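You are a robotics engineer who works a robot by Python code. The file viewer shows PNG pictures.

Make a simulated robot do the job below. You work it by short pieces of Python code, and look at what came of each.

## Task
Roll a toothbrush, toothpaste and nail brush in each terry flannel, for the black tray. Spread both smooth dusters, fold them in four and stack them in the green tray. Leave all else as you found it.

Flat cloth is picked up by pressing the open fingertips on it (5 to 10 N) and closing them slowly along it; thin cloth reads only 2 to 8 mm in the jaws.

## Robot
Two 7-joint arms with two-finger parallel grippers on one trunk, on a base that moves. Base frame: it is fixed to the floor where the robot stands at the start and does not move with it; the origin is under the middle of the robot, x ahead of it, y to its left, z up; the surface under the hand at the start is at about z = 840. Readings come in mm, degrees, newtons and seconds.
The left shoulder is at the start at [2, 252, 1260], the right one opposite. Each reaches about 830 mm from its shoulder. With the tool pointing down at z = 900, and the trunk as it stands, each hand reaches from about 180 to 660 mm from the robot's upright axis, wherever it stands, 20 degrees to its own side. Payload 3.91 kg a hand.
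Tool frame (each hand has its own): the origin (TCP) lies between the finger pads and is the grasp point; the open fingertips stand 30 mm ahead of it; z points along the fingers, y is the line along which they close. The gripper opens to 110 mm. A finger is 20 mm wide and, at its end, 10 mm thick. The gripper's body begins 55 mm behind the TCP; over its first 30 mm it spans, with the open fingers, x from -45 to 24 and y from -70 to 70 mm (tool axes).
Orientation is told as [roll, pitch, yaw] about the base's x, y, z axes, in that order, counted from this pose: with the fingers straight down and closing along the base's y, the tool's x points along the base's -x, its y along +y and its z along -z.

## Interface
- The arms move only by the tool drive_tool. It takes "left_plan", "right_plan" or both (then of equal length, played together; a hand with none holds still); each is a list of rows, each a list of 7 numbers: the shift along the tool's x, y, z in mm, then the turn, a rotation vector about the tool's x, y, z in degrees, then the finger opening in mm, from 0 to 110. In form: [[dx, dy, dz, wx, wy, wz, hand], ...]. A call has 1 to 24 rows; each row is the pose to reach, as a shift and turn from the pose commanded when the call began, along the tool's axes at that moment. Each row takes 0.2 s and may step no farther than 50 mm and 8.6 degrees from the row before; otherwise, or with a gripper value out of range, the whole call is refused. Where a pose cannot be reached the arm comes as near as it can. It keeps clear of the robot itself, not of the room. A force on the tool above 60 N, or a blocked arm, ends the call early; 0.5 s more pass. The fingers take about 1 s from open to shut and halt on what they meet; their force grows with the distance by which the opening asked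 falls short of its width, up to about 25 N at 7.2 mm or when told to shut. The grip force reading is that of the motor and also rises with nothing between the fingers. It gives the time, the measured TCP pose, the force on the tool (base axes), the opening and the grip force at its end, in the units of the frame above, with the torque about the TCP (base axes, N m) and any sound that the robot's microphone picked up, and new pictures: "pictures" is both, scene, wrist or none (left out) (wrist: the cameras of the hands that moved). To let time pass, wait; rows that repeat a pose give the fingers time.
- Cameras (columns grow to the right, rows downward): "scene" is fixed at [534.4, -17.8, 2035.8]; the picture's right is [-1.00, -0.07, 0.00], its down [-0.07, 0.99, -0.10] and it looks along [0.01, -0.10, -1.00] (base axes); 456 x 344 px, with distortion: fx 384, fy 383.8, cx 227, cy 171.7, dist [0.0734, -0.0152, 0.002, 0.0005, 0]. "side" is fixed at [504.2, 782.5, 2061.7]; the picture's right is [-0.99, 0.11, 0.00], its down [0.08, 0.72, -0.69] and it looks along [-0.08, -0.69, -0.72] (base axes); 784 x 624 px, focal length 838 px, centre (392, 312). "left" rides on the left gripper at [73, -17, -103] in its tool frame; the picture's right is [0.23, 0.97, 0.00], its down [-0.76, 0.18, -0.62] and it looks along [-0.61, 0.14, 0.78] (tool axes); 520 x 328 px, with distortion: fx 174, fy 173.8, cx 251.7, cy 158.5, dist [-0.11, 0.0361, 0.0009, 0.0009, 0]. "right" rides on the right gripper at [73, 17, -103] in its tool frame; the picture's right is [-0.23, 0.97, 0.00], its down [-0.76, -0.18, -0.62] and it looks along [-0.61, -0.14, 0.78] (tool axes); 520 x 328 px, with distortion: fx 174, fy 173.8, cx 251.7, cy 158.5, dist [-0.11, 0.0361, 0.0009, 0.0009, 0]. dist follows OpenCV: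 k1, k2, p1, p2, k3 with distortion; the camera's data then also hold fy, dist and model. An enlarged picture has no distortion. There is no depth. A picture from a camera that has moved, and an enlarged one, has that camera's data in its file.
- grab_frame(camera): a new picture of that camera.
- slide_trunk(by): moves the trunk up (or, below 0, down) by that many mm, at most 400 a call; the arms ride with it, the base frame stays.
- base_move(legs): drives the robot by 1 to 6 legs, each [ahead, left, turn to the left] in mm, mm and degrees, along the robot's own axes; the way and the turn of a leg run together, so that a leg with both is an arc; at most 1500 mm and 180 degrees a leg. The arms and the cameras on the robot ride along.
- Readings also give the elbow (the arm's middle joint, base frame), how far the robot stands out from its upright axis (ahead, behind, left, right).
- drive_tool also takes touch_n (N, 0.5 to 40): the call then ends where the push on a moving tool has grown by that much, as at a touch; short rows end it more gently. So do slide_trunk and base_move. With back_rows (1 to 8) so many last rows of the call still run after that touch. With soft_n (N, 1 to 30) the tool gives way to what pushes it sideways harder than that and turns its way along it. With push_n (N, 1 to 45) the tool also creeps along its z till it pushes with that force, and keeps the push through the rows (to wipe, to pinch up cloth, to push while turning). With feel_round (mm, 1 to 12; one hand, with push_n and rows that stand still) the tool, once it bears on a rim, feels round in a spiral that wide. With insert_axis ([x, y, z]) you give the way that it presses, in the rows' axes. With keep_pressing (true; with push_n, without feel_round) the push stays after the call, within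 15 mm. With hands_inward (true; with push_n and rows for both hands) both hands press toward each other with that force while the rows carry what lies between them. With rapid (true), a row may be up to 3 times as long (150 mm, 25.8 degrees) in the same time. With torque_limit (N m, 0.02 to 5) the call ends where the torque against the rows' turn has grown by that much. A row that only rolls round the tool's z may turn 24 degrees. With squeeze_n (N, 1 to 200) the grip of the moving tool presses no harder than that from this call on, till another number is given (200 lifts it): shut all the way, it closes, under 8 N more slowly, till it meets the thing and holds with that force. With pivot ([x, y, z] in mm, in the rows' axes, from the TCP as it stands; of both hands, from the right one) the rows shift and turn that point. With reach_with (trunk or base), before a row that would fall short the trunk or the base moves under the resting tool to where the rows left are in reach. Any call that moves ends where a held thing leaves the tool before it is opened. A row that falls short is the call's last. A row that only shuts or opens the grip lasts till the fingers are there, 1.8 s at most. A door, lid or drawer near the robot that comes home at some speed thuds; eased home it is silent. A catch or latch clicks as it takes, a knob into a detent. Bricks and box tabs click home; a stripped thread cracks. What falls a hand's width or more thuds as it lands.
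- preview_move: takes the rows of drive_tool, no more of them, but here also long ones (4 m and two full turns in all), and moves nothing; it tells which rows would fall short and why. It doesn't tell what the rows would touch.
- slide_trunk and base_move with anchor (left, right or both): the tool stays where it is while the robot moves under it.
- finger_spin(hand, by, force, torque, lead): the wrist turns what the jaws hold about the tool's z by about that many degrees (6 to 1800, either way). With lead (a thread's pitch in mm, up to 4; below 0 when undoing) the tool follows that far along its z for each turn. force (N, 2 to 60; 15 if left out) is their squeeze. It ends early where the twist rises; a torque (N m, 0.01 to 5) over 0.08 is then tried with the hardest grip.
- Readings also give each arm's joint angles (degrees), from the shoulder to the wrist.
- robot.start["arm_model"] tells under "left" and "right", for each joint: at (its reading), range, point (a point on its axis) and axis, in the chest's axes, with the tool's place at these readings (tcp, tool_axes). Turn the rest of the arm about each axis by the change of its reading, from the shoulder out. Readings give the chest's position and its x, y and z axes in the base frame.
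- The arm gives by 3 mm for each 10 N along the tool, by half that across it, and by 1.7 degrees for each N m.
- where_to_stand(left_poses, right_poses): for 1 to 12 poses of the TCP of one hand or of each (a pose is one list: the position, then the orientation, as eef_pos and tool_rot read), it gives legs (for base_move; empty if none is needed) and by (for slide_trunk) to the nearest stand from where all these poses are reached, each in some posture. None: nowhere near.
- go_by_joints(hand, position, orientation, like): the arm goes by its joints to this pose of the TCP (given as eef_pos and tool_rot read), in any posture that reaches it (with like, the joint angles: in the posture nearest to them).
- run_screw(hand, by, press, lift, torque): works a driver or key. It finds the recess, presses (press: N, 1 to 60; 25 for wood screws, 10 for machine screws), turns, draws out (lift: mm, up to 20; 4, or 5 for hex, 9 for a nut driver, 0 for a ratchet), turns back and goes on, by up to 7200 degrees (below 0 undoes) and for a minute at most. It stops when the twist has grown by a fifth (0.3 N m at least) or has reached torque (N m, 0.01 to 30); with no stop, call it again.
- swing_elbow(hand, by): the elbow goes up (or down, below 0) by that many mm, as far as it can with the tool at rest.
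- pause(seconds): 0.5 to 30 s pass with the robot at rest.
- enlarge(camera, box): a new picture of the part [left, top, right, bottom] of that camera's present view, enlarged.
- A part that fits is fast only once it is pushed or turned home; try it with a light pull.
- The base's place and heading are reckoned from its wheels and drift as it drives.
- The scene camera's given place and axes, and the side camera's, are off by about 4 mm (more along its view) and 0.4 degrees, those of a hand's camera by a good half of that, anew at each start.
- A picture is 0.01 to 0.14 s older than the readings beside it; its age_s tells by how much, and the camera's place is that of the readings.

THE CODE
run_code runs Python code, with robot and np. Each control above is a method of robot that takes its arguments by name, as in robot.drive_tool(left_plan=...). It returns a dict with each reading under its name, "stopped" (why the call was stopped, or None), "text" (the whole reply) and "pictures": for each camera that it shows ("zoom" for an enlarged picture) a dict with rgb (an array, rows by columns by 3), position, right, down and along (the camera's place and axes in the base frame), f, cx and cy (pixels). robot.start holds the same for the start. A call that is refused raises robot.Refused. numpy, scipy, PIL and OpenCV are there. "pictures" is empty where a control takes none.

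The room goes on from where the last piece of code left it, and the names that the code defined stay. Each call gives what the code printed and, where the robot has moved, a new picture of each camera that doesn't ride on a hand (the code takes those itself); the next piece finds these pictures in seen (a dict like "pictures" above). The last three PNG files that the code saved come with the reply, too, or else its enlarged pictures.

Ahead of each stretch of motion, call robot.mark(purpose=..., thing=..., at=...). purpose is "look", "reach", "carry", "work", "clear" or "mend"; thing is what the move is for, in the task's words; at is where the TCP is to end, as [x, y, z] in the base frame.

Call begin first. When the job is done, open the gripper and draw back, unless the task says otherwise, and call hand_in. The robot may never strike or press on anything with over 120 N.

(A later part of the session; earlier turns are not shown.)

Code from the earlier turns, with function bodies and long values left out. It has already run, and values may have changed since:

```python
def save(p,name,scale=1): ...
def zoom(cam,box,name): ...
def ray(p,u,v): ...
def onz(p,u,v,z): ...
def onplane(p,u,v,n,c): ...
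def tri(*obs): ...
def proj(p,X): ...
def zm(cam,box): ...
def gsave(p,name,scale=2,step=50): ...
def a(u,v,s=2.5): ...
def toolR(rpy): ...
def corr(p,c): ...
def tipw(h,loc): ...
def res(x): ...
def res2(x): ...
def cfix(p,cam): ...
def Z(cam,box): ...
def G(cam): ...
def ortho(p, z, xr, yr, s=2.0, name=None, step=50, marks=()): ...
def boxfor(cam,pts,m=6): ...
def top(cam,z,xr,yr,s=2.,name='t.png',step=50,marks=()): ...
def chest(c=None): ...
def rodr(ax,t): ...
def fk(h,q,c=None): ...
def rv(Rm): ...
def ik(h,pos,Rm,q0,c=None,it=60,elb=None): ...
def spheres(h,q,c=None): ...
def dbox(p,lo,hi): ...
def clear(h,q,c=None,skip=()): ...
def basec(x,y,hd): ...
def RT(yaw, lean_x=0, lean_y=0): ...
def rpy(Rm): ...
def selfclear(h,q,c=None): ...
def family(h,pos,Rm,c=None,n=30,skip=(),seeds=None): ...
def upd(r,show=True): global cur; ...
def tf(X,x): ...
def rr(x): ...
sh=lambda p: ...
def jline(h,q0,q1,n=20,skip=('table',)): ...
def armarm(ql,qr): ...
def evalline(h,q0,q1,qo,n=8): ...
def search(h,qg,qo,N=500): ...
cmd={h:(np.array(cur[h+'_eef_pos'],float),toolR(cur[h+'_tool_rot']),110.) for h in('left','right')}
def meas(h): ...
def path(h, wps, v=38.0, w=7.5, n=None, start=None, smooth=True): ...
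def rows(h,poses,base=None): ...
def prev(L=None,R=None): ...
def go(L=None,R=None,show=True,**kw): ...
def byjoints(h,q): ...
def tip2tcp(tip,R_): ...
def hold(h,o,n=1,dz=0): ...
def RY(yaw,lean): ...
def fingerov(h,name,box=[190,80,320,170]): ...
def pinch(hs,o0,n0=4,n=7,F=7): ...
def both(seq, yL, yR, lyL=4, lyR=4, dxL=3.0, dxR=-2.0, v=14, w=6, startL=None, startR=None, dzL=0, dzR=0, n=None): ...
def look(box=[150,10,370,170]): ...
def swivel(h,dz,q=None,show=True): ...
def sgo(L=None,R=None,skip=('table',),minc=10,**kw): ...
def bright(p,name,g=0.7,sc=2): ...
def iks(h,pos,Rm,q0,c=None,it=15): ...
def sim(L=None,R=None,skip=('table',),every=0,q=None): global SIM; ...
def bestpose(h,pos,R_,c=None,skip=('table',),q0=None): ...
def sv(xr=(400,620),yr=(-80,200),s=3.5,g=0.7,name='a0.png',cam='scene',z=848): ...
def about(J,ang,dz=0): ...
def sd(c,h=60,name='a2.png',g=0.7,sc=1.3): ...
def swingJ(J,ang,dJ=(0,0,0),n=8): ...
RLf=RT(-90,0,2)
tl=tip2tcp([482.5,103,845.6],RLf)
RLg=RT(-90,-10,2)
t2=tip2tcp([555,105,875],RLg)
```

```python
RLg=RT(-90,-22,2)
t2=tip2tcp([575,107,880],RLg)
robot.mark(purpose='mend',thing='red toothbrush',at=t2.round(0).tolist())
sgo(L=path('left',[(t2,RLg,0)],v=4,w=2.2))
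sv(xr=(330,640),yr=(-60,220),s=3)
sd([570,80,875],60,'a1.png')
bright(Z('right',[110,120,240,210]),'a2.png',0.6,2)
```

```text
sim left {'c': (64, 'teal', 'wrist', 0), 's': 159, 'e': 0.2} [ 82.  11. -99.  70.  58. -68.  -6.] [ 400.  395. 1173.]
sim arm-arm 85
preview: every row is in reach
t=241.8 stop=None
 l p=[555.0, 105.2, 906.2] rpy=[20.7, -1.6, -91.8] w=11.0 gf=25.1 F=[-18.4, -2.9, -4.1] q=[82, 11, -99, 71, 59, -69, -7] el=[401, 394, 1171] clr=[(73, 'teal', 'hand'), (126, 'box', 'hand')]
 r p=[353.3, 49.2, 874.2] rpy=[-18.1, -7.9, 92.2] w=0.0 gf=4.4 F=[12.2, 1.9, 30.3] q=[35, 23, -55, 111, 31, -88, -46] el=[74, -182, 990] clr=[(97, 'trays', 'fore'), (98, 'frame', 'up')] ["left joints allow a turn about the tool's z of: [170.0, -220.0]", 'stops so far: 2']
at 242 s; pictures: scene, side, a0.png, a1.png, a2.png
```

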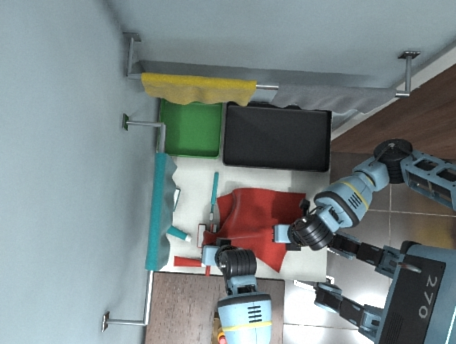

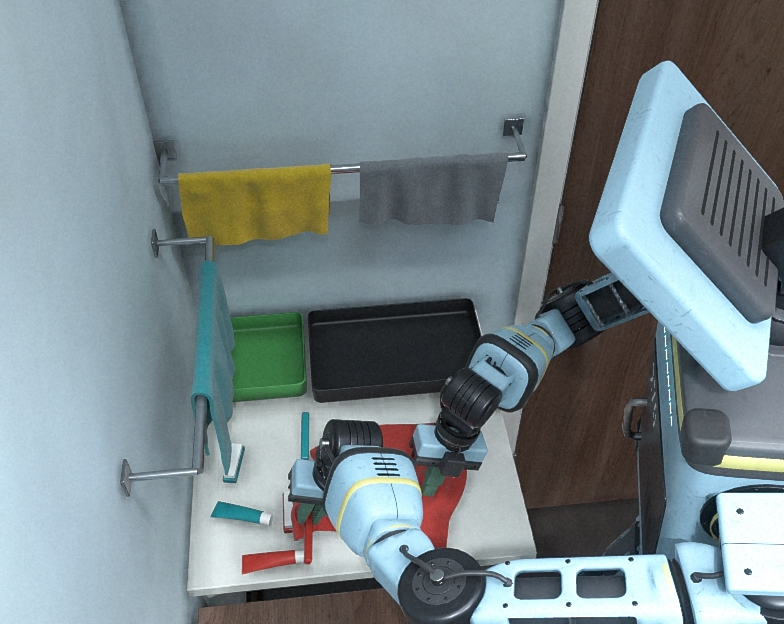

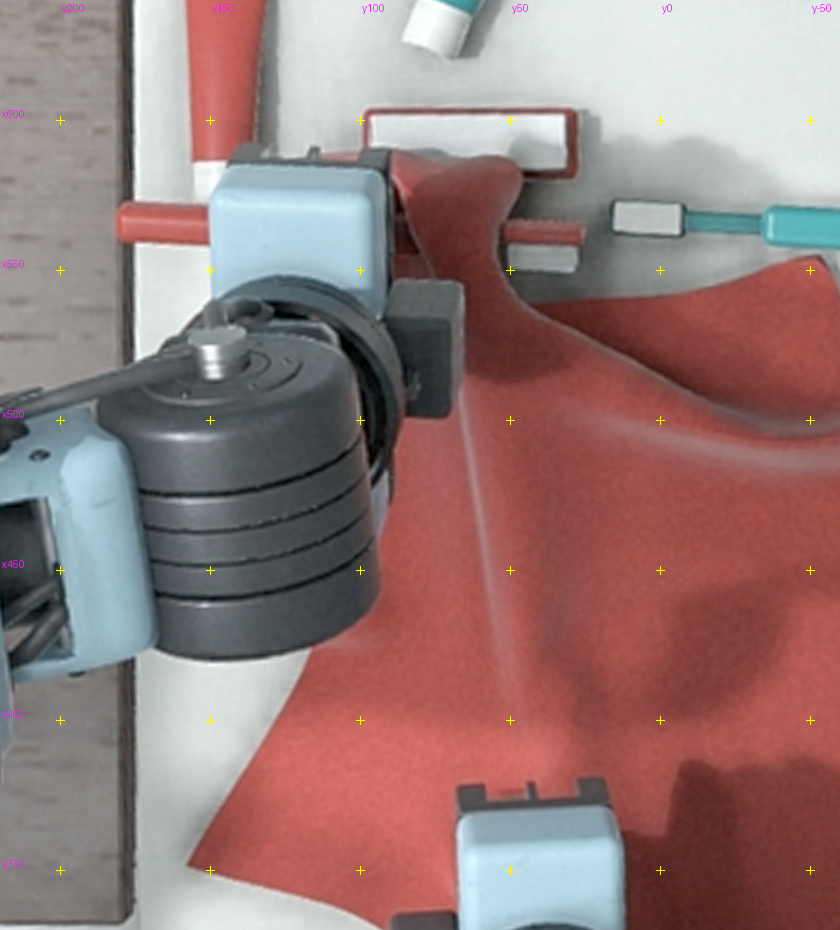

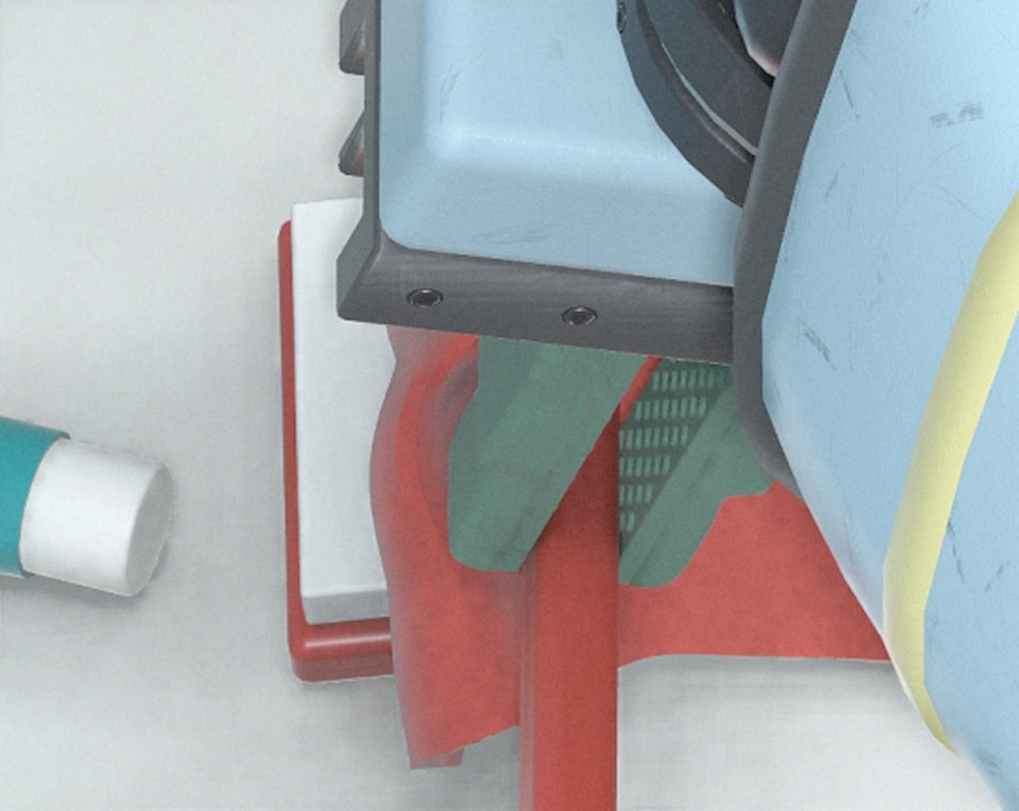

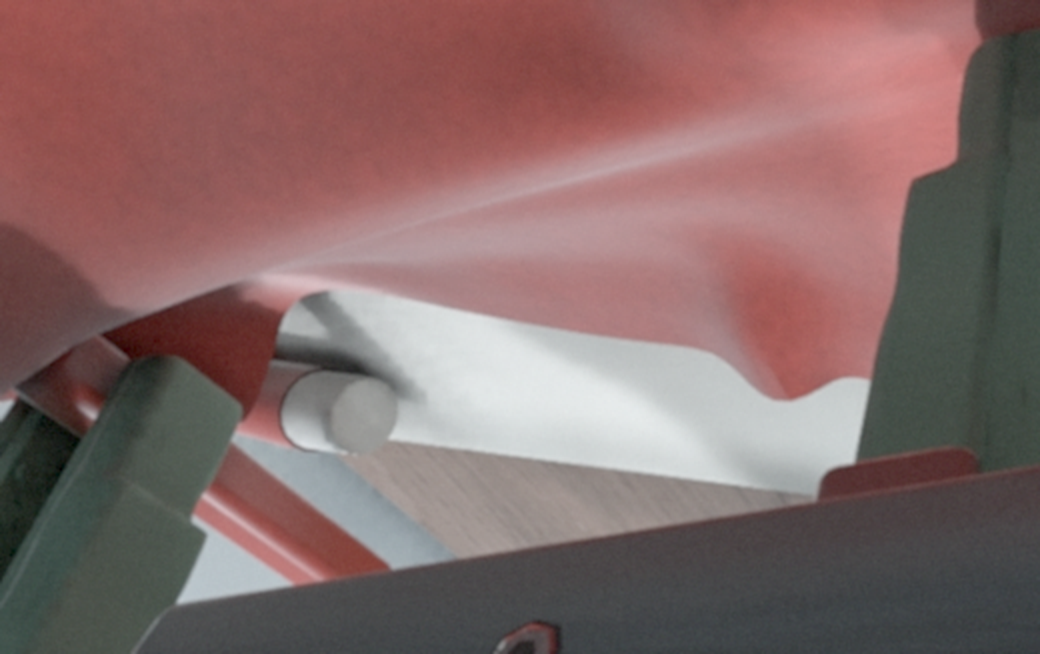

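```python
RLg=RT(-90,-44,4)
t2=tip2tcp([580,107,879],RLg)
robot.mark(purpose='mend',thing='red toothbrush',at=t2.round(0).tolist())
sgo(L=path('left',[(t2,RLg,0)],v=4,w=3.2))
sv(xr=(430,640),yr=(-30,200),s=4)
sd([570,80,875],60,'a1.png')
bright(Z('right',[110,120,240,210]),'a2.png',0.6,2)
```

```text
sim left {'c': (77, 'teal', 'hand', 0), 's': 162, 'e': 0} [  81.   12. -107.   81.   29.  -70.   16.] [ 397.  403. 1161.]
sim arm-arm 26
preview: every row is in reach
t=243.9 stop=None
 l p=[567.2, 112.5, 902.4] rpy=[45.3, -2.9, -92.1] w=11.0 gf=25.1 F=[-3.5, -0.6, -0.5] q=[81, 12, -108, 80, 29, -70, 17] el=[399, 403, 1163] clr=[(96, 'box', 'hand'), (98, 'teal', 'hand')]
 r p=[355.3, 50.0, 874.2] rpy=[-18.3, -7.9, 92.3] w=0.0 gf=3.2 F=[11.2, 0.2, 36.4] q=[35, 23, -55, 111, 30, -88, -46] el=[74, -182, 990] clr=[(97, 'trays', 'fore'), (99, 'frame', 'up')] ["left joints allow a turn about the tool's z of: [210.0, -210.0]", 'stops so far: 2']
at 246 s; pictures: scene, side, a0.png, a1.png, a2.png
```

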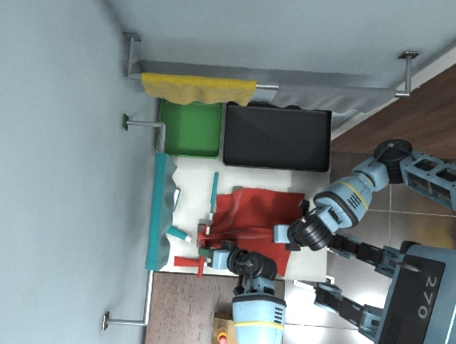

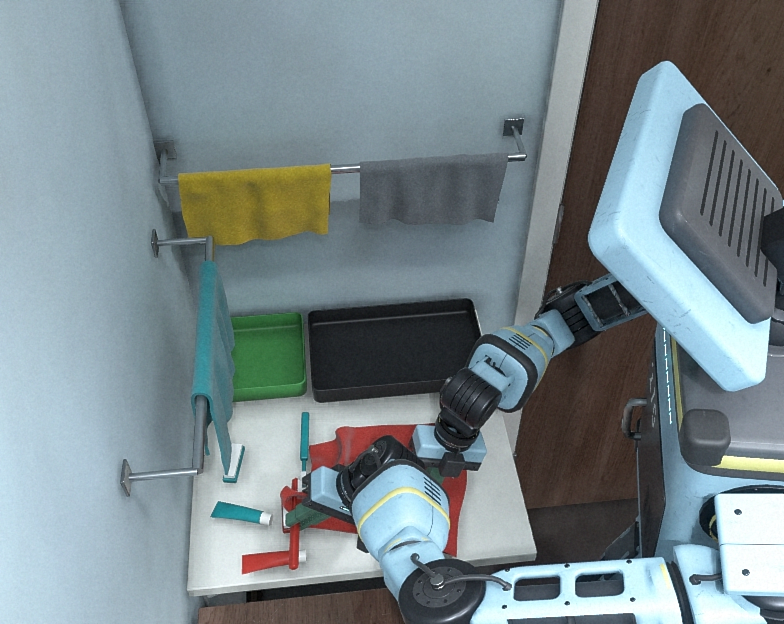

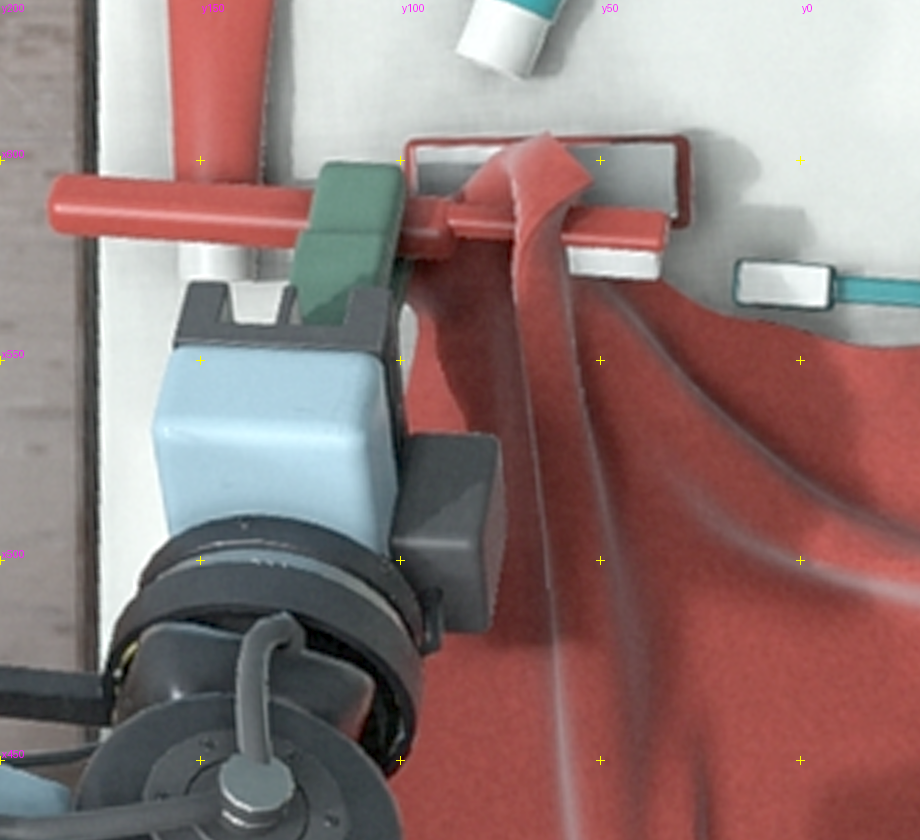

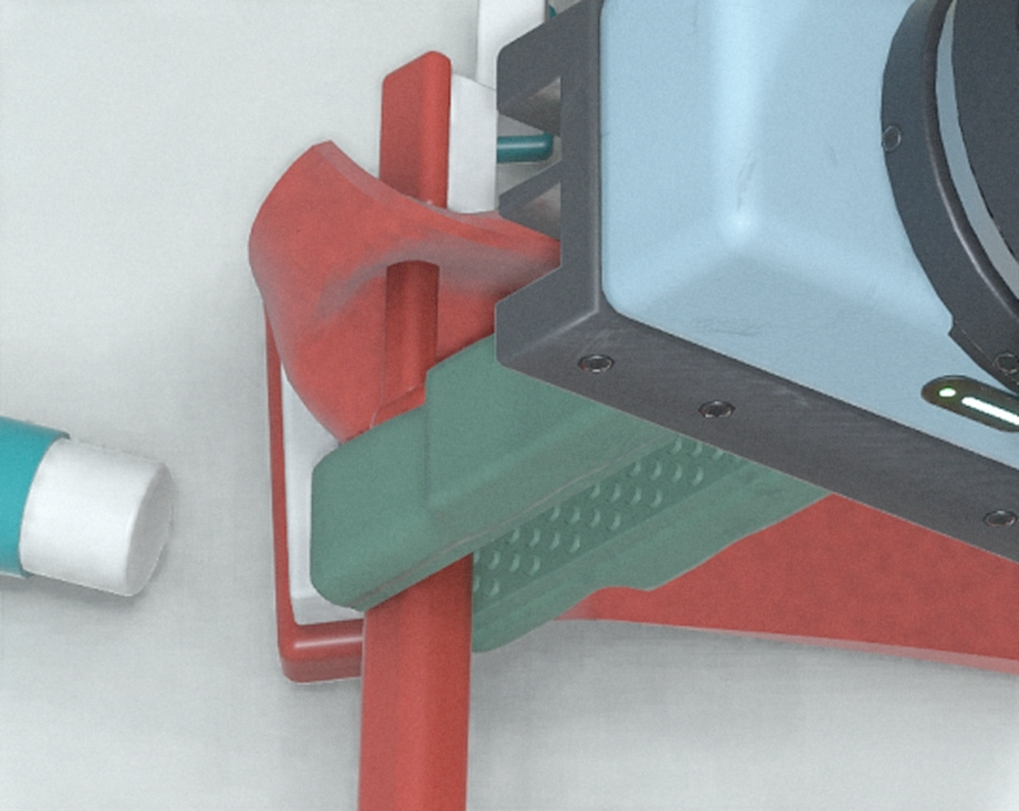

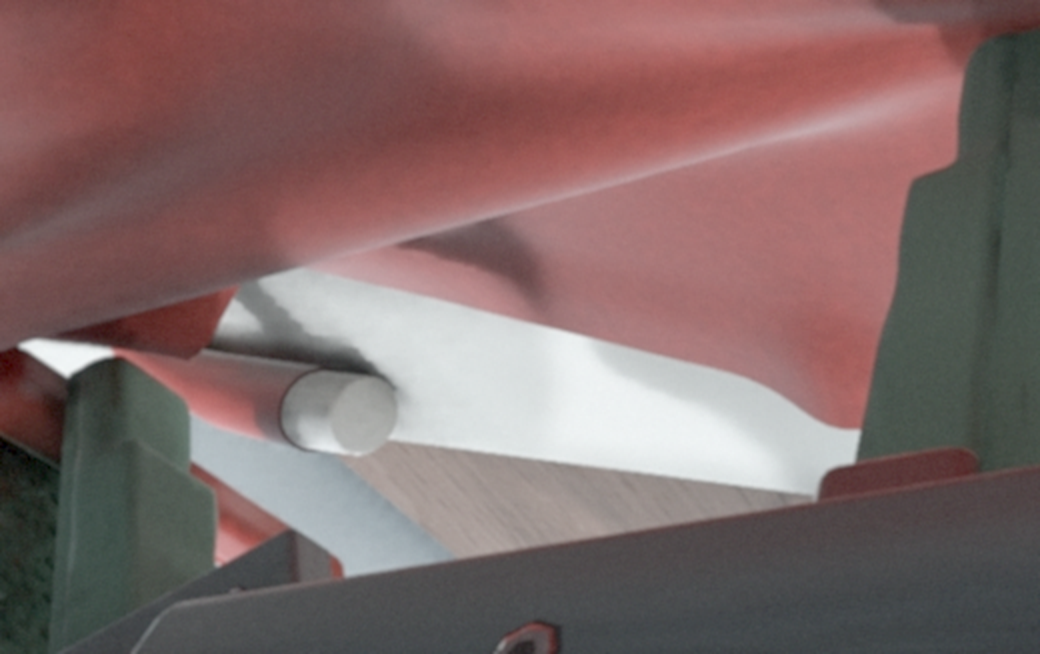

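```python
p1,R1,_=cmd['left']
robot.mark(purpose='mend',thing='red toothbrush',at=(p1+[22,0,6]).round(0).tolist())
sgo(L=path('left',[(p1+[22,0,6],R1,0)],v=4))
sv(xr=(430,660),yr=(-30,200),s=4)
sd([600,80,885],60,'a1.png')
```

```text
sim left {'c': (76, 'teal', 'hand', 5), 's': 163, 'e': 0} [  82.   12. -108.   76.   30.  -67.   14.] [ 399.  401. 1167.]
sim arm-arm 30
preview: every row is in reach
t=248.0 stop=None
 l p=[583.3, 110.6, 906.9] rpy=[44.7, -2.7, -93.1] w=11.2 gf=25.2 F=[-13.3, -1.3, -2.9] q=[82, 12, -108, 77, 30, -67, 14] el=[400, 402, 1166] clr=[(82, 'teal', 'hand'), (100, 'box', 'hand')]
 r p=[354.5, 49.9, 874.0] rpy=[-18.2, -7.9, 92.3] w=0.0 gf=4.6 F=[11.9, 1.3, 31.8] q=[35, 23, -55, 111, 30, -88, -46] el=[74, -182, 990] clr=[(97, 'trays', 'fore'), (99, 'frame', 'up')] ["left joints allow a turn about the tool's z of: [210.0, -210.0]", 'stops so far: 2']
at 248 s; pictures: scene, side, a0.png, a1.png
```

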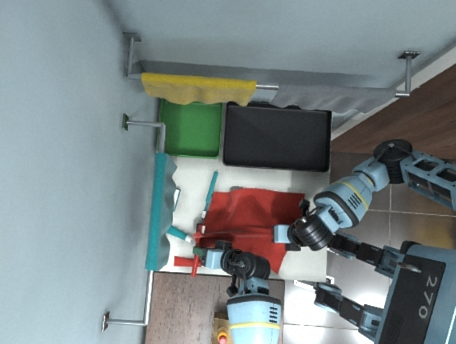

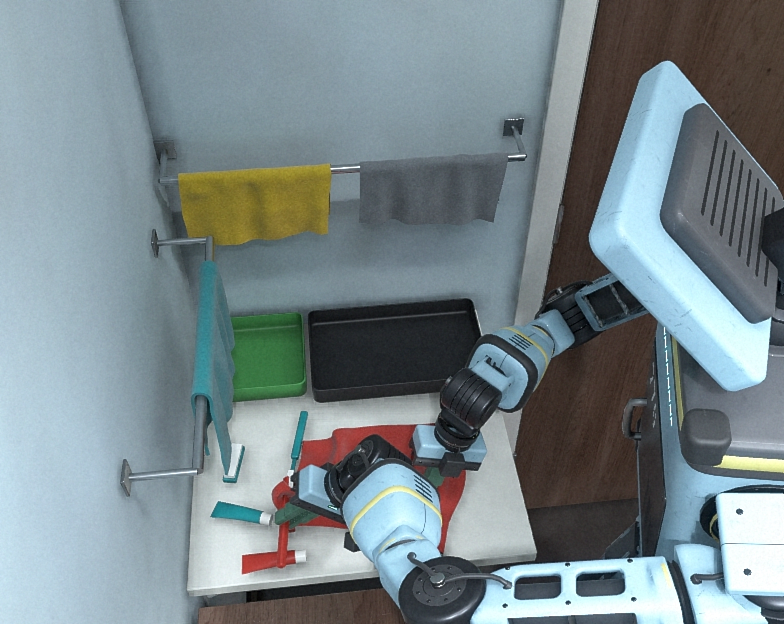

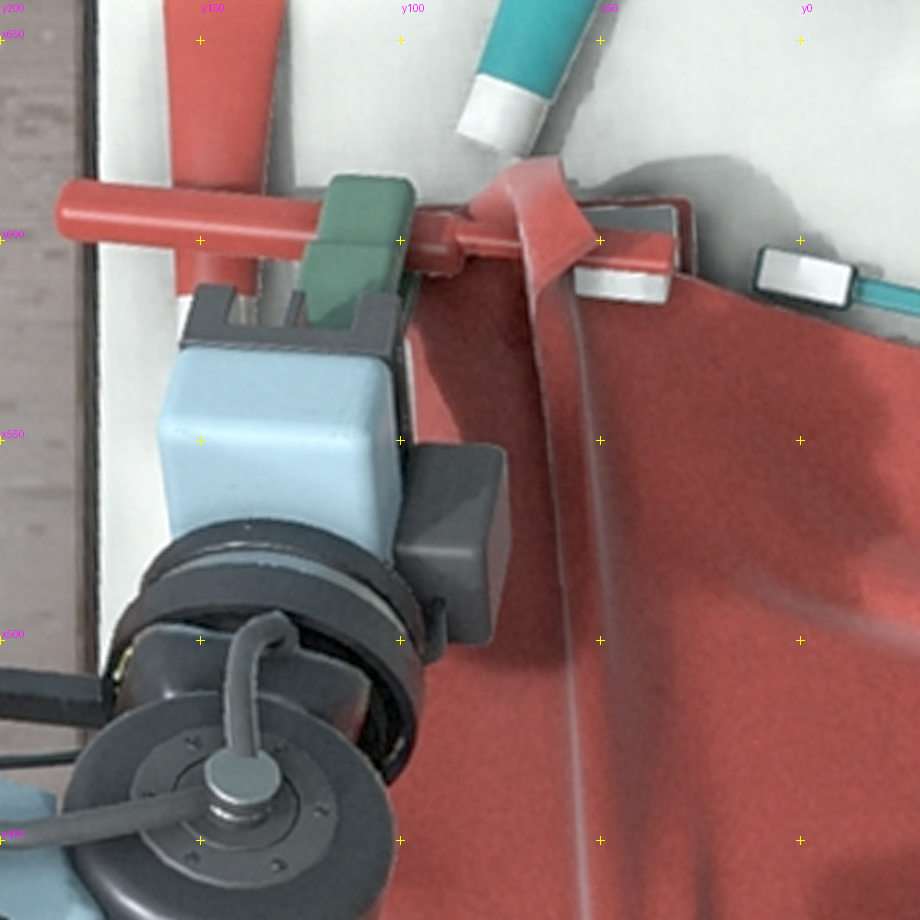

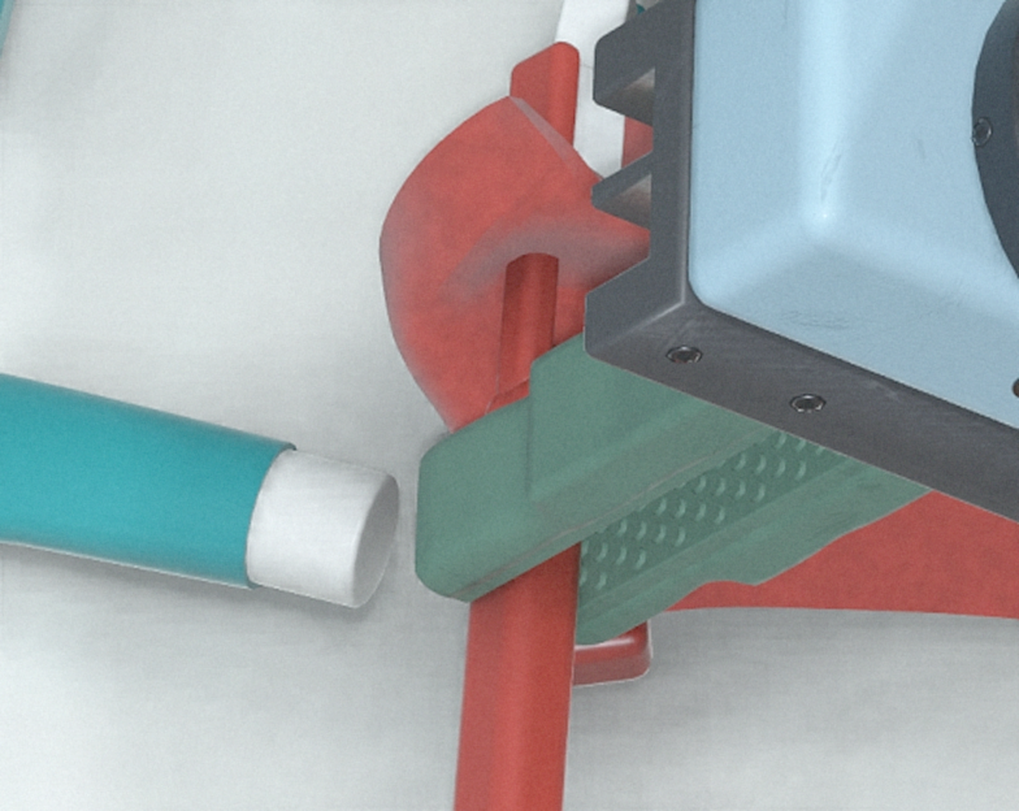

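```python
p1,R1,_=cmd['left']; tip=p1+R1[:,2]*30; print(tip)
R2=rodr([0,1,0],np.radians(-7))@R1
t2=tip2tcp(tip+[12,0,2],R2)
robot.mark(purpose='mend',thing='red toothbrush',at=t2.round(0).tolist())
sgo(L=path('left',[(t2,R2,0)],n=5))
sv(xr=(430,660),yr=(-30,200),s=4)
sd([600,80,885],60,'a1.png')
```

```text
[604.31664012 108.45581018 885.59968807]
sim left {'c': (82, 'teal', 'hand', 0), 's': 161, 'e': 0.1} [  81.   11. -110.   76.   22.  -68.   18.] [ 396.  397. 1160.]
sim arm-arm 29
preview: every row is in reach
t=249.7 stop=None
 l p=[598.0, 112.3, 907.5] rpy=[52.2, -2.4, -92.2] w=11.0 gf=25.2 F=[-3.9, -0.9, -0.8] q=[81, 10, -110, 75, 23, -68, 19] el=[398, 393, 1162] clr=[(81, 'teal', 'hand'), (94, 'box', 'hand')]
 r p=[354.3, 50.0, 874.0] rpy=[-18.0, -7.9, 92.3] w=0.0 gf=4.2 F=[10.2, 0.8, 33.0] q=[35, 23, -55, 111, 31, -88, -46] el=[74, -182, 990] clr=[(97, 'trays', 'fore'), (99, 'frame', 'up')] ["left joints allow a turn about the tool's z of: [210.0, -210.0]", 'stops so far: 2']
at 250 s; pictures: scene, side, a0.png, a1.png
```

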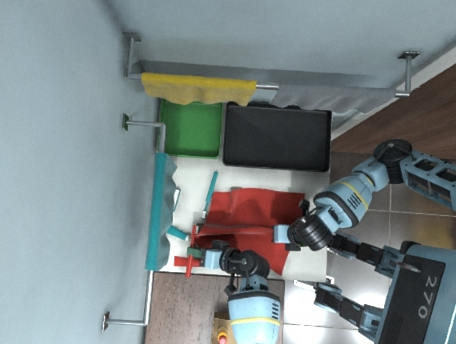

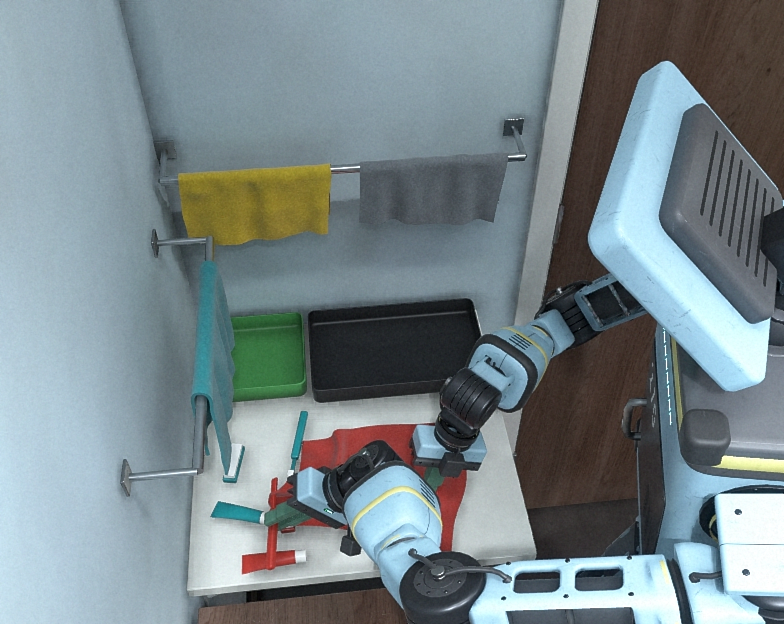

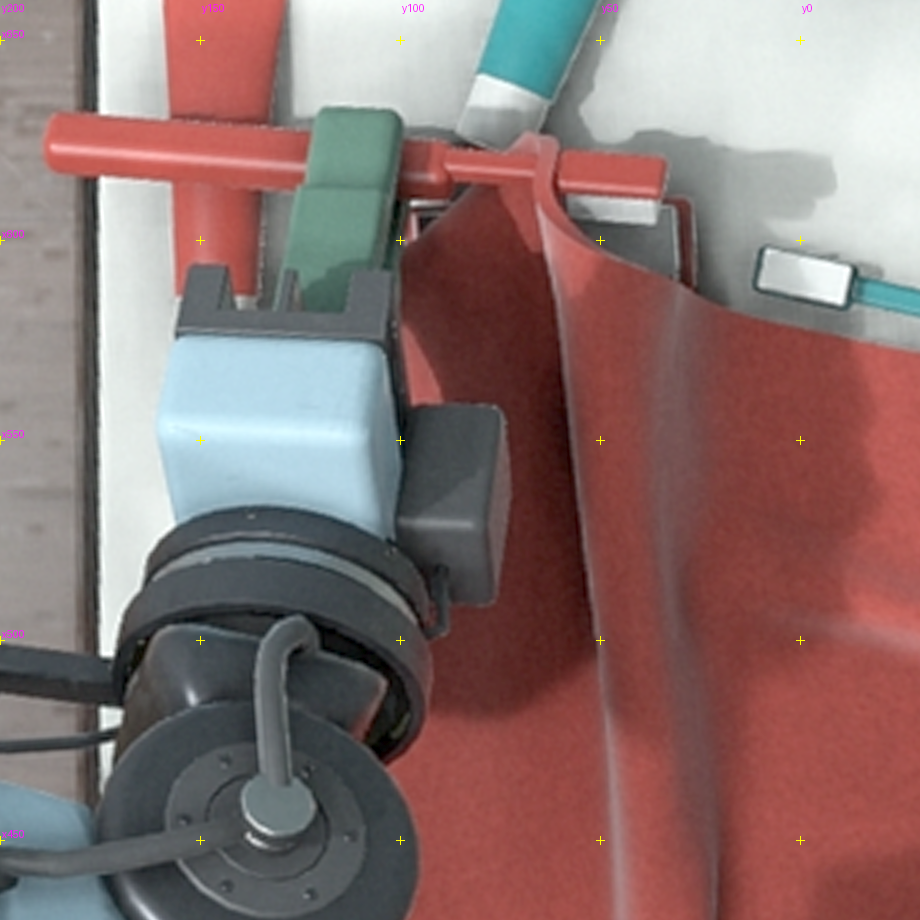

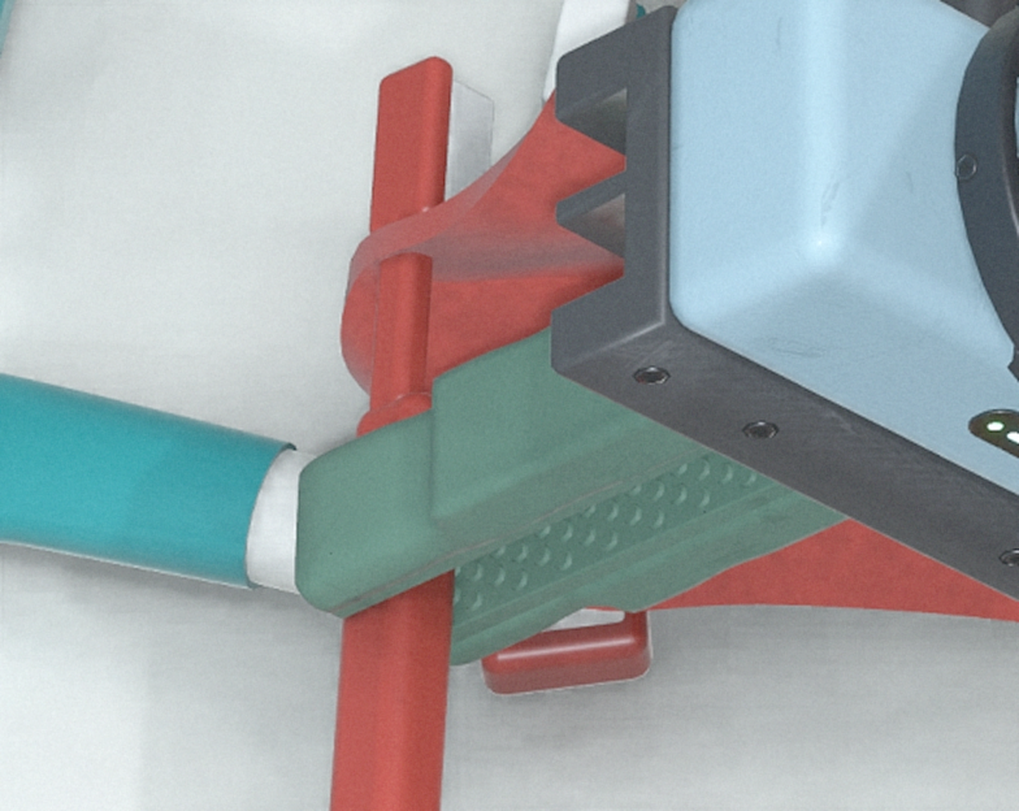

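```python
p1,R1,_=cmd['left']; tip=p1+R1[:,2]*30
R2=rodr([0,1,0],np.radians(-4))@R1
t2=tip2tcp(tip+[22,0,4],R2)
robot.mark(purpose='mend',thing='red toothbrush',at=t2.round(0).tolist())
sgo(L=path('left',[(t2,R2,0)],n=7))
sv(xr=(230,680),yr=(-150,200),s=2.3)
sd([620,80,885],60,'a1.png')
```

```text
sim left {'c': (73, 'teal', 'hand', 6), 's': 158, 'e': 0} [  81.   10. -111.   72.   19.  -66.   20.] [ 395.  390. 1160.]
sim arm-arm 29
preview: every row is in reach
t=251.9 stop=None
 l p=[620.8, 114.0, 910.3] rpy=[56.4, -2.3, -91.9] w=11.0 gf=24.7 F=[0.0, -0.4, 0.1] q=[81, 9, -111, 70, 19, -66, 20] el=[396, 388, 1158] clr=[(67, 'teal', 'hand'), (92, 'box', 'hand')]
 r p=[352.8, 49.7, 874.1] rpy=[-17.6, -7.8, 92.2] w=0.0 gf=3.6 F=[7.8, 0.2, 32.5] q=[35, 23, -55, 111, 31, -88, -46] el=[74, -182, 990] clr=[(97, 'trays', 'fore'), (99, 'frame', 'up')] ["left joints allow a turn about the tool's z of: [210.0, -210.0]", 'stops so far: 2']
at 252 s; pictures: scene, side, a0.png, a1.png
```

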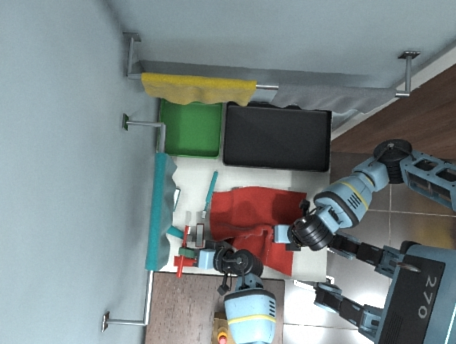

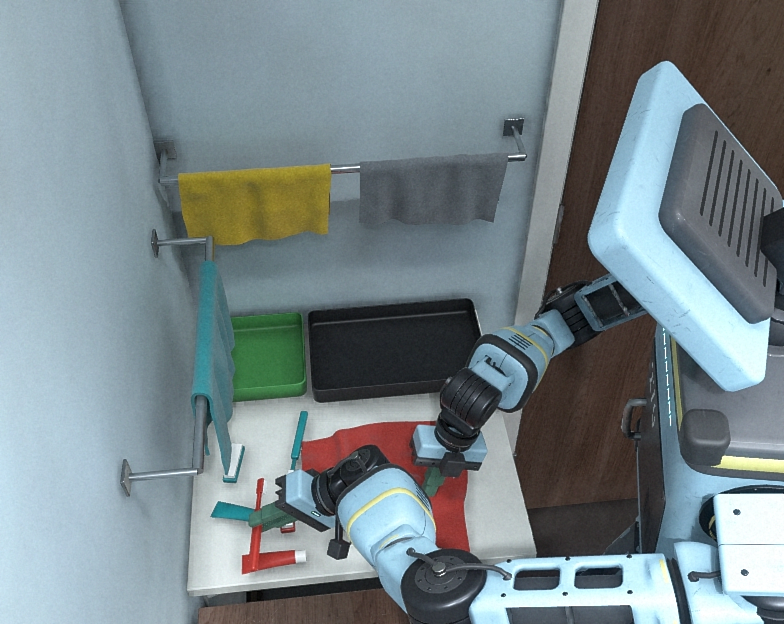

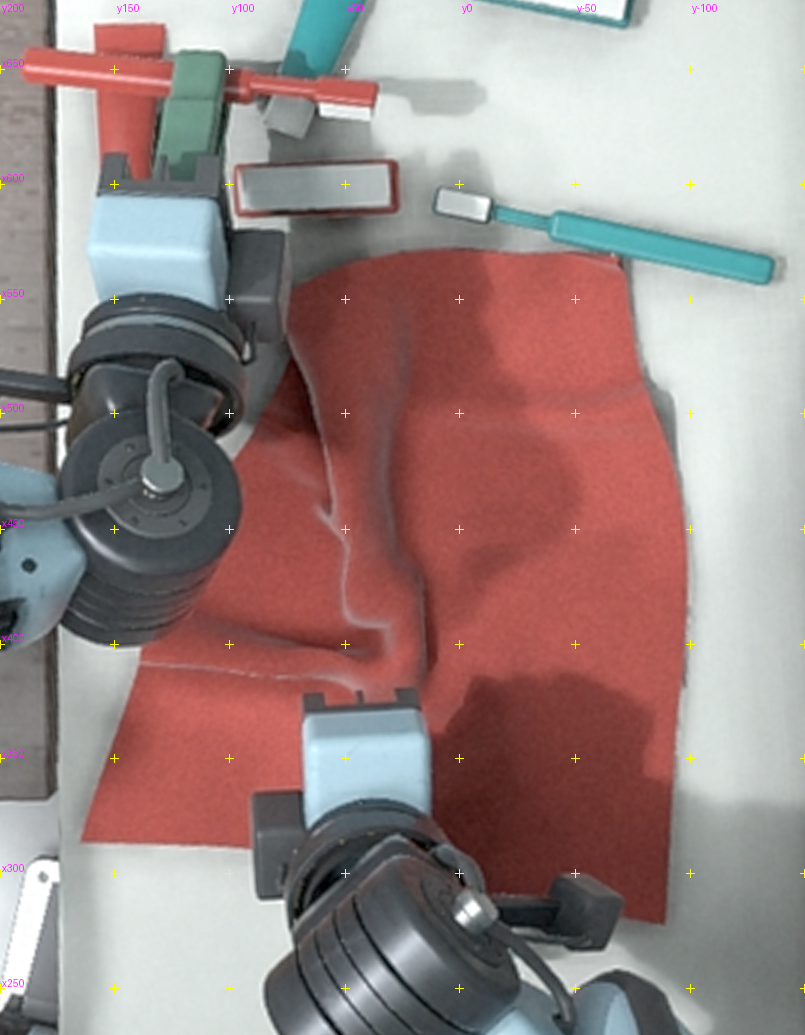

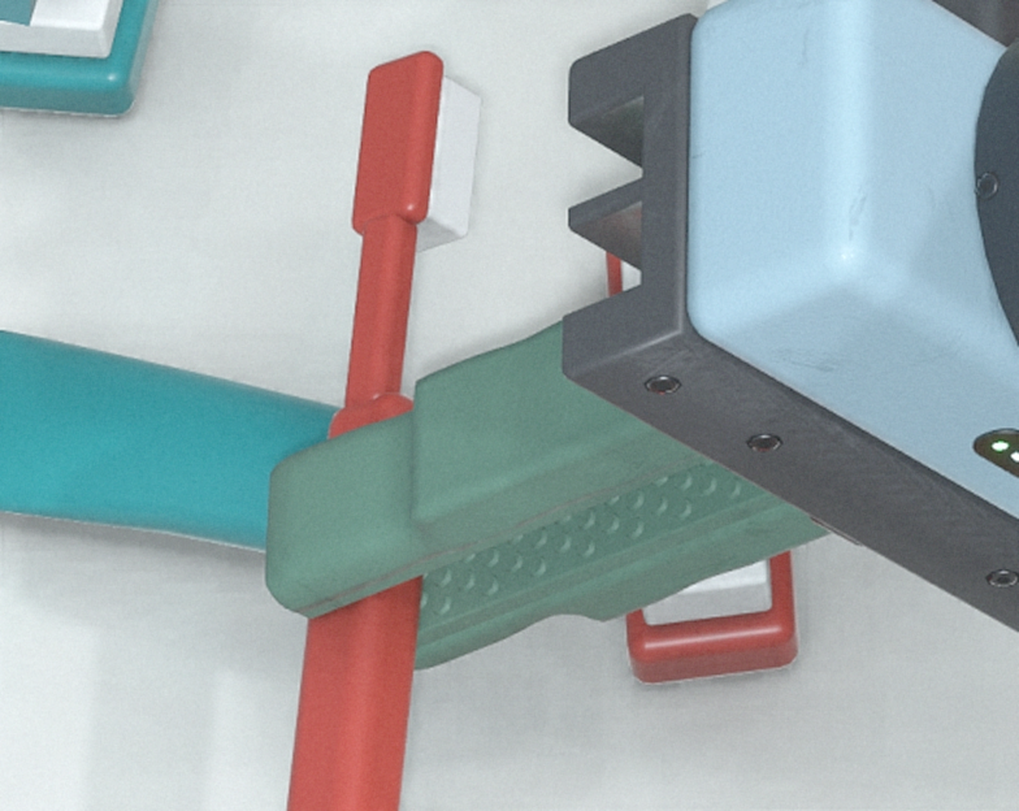

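```python
cmd['left']=meas('left')+(0.,)
Rw=RT(-90,0,8)
W=[(np.array([590,150,945.]),RT(-90,-35,5),0),(np.array([520,235,985.]),Rw,0)]
robot.mark(purpose='mend',thing='red toothbrush',at=[520,235,985])
sgo(L=path('left',W,v=30,w=7.5))
sv(xr=(230,680),yr=(-150,200),s=2.3)
p=Z('side',boxfor('side',[[x,y,843] for x in (260,620) for y in (-110,180)]));bright(p,'a1.png',0.7,1.4)
```

```text
sim left {'c': (46, 'teal', 'hand', 2), 's': 168, 'e': 0} [ 90.  37. -96.  93.  87. -73. -18.] [ 402.  542. 1226.]
sim arm-arm 63
preview: every row is in reach
t=253.9 stop=None
 l p=[519.1, 234.6, 985.8] rpy=[0.2, -8.1, -90.2] w=11.0 gf=24.9 F=[0.4, -0.4, -0.1] q=[90, 37, -96, 93, 87, -73, -18] el=[403, 541, 1227] clr=[(84, 'brail', 'wrist'), (110, 'teal', 'hand')]
 r p=[352.7, 49.7, 874.1] rpy=[-17.6, -7.8, 92.2] w=0.0 gf=4.4 F=[7.6, 0.7, 32.7] q=[35, 23, -55, 111, 31, -88, -46] el=[74, -182, 990] clr=[(97, 'trays', 'fore'), (99, 'frame', 'up')] ["left joints allow a turn about the tool's z of: [150.0, -190.0]", 'stops so far: 2']
at 254 s; pictures: scene, side, a0.png, a1.png
```

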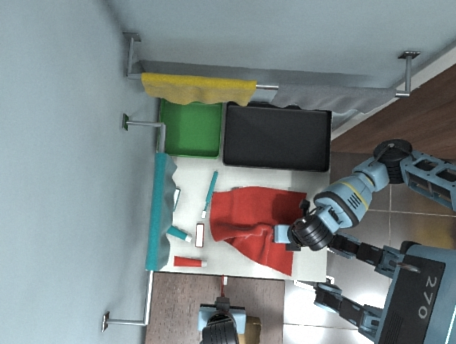

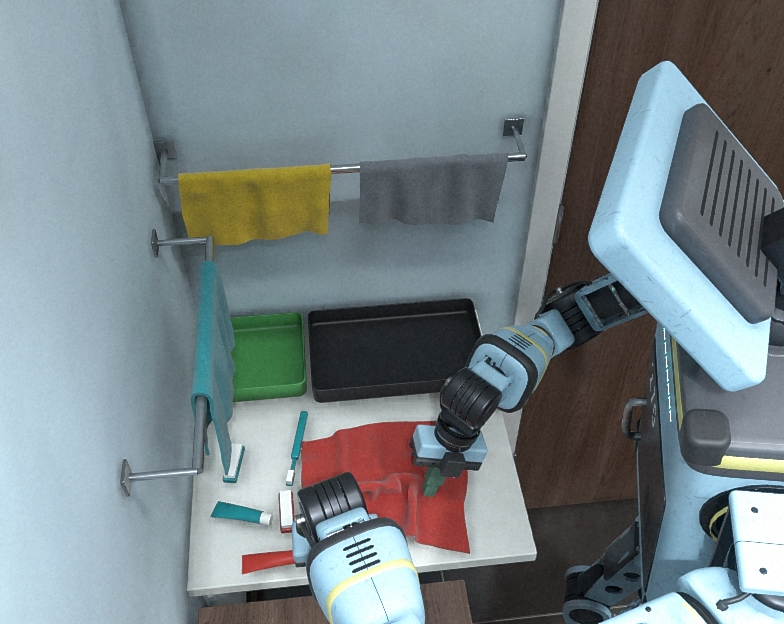

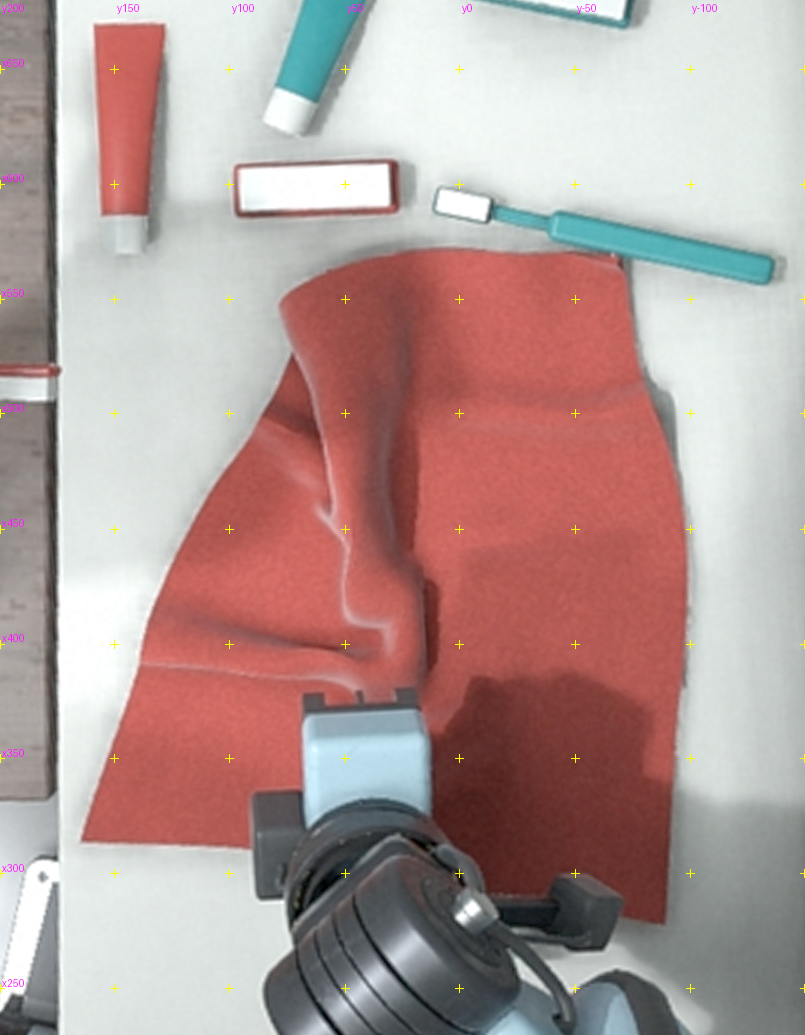

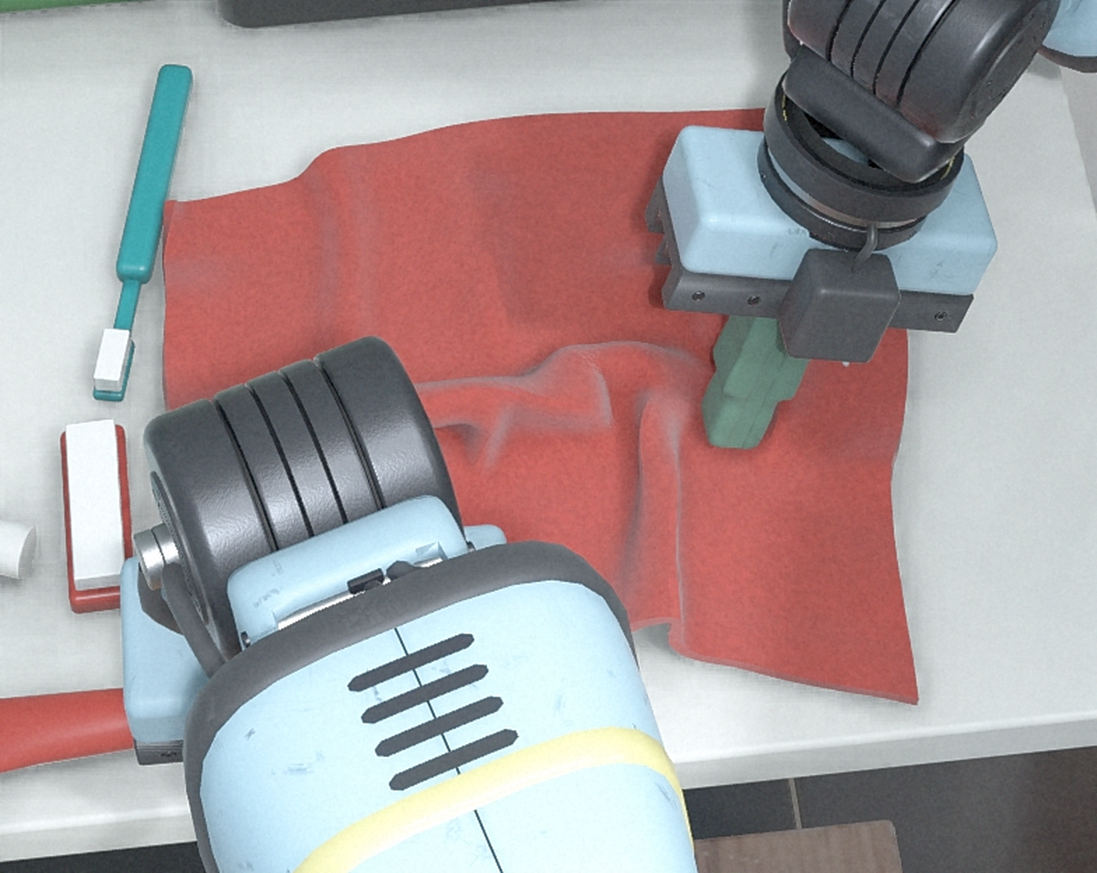

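```python
cmd['right']=meas('right')+(0.,)
RRs=RT(90,-5,-8)
tr=tip2tcp([476,85,853],RRs)
c=cmd['right']
WR=[(c[0]+[0,0,20],c[1],0),(c[0]+[25,12,48],c[1],0),(tr+[-12,0,38],RRs,0),(tr+[0,0,4],RRs,0)]
PR=path('right',WR,v=24)
PL=path('left',[(np.array([480,315,1030.]),RT(-90,0,10),0)],n=len(PR)-2)
robot.mark(purpose='mend',thing='red flannel',at=tr.round(0).tolist())
sgo(PL,PR)
gsave(Z('right',[100,20,380,220]),'a2.png',2)
```

```text
sim left {'c': (91, 'brail', 'wrist', 0), 's': 229, 'e': 0} [ 94.  54. -94. 111.  89. -75. -17.] [ 363.  632. 1249.]
sim right {'c': (98, 'frame', 'up', 0), 's': 110, 'e': 0} [ 53.   3. -53.  72.  42. -91. -57.] [ 190.  -98. 1045.]
sim arm-arm 162
preview: every row is in reach
t=256.6 stop=None
 l p=[480.0, 314.4, 1030.8] rpy=[-0.1, -10.0, -90.1] w=11.0 gf=25.3 F=[-0.1, -0.7, 0.3] q=[93, 54, -93, 111, 89, -76, -18] el=[364, 631, 1246] clr=[(151, 'brail', 'wrist'), (173, 'box', 'hand')]
 r p=[468.6, 79.8, 873.2] rpy=[-3.4, -7.7, 90.6] w=0.0 gf=3.9 F=[-2.5, -1.5, 16.3] q=[53, 3, -54, 70, 42, -91, -57] el=[190, -96, 1042] clr=[(119, 'teal', 'wrist'), (121, 'trays', 'up')] ["left joints allow a turn about the tool's z of: [150.0, -190.0]", "right joints allow a turn about the tool's z of: [140.0, -120.0]", 'stops so far: 2']
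at 257 s; pictures: scene, side, a2.png
```

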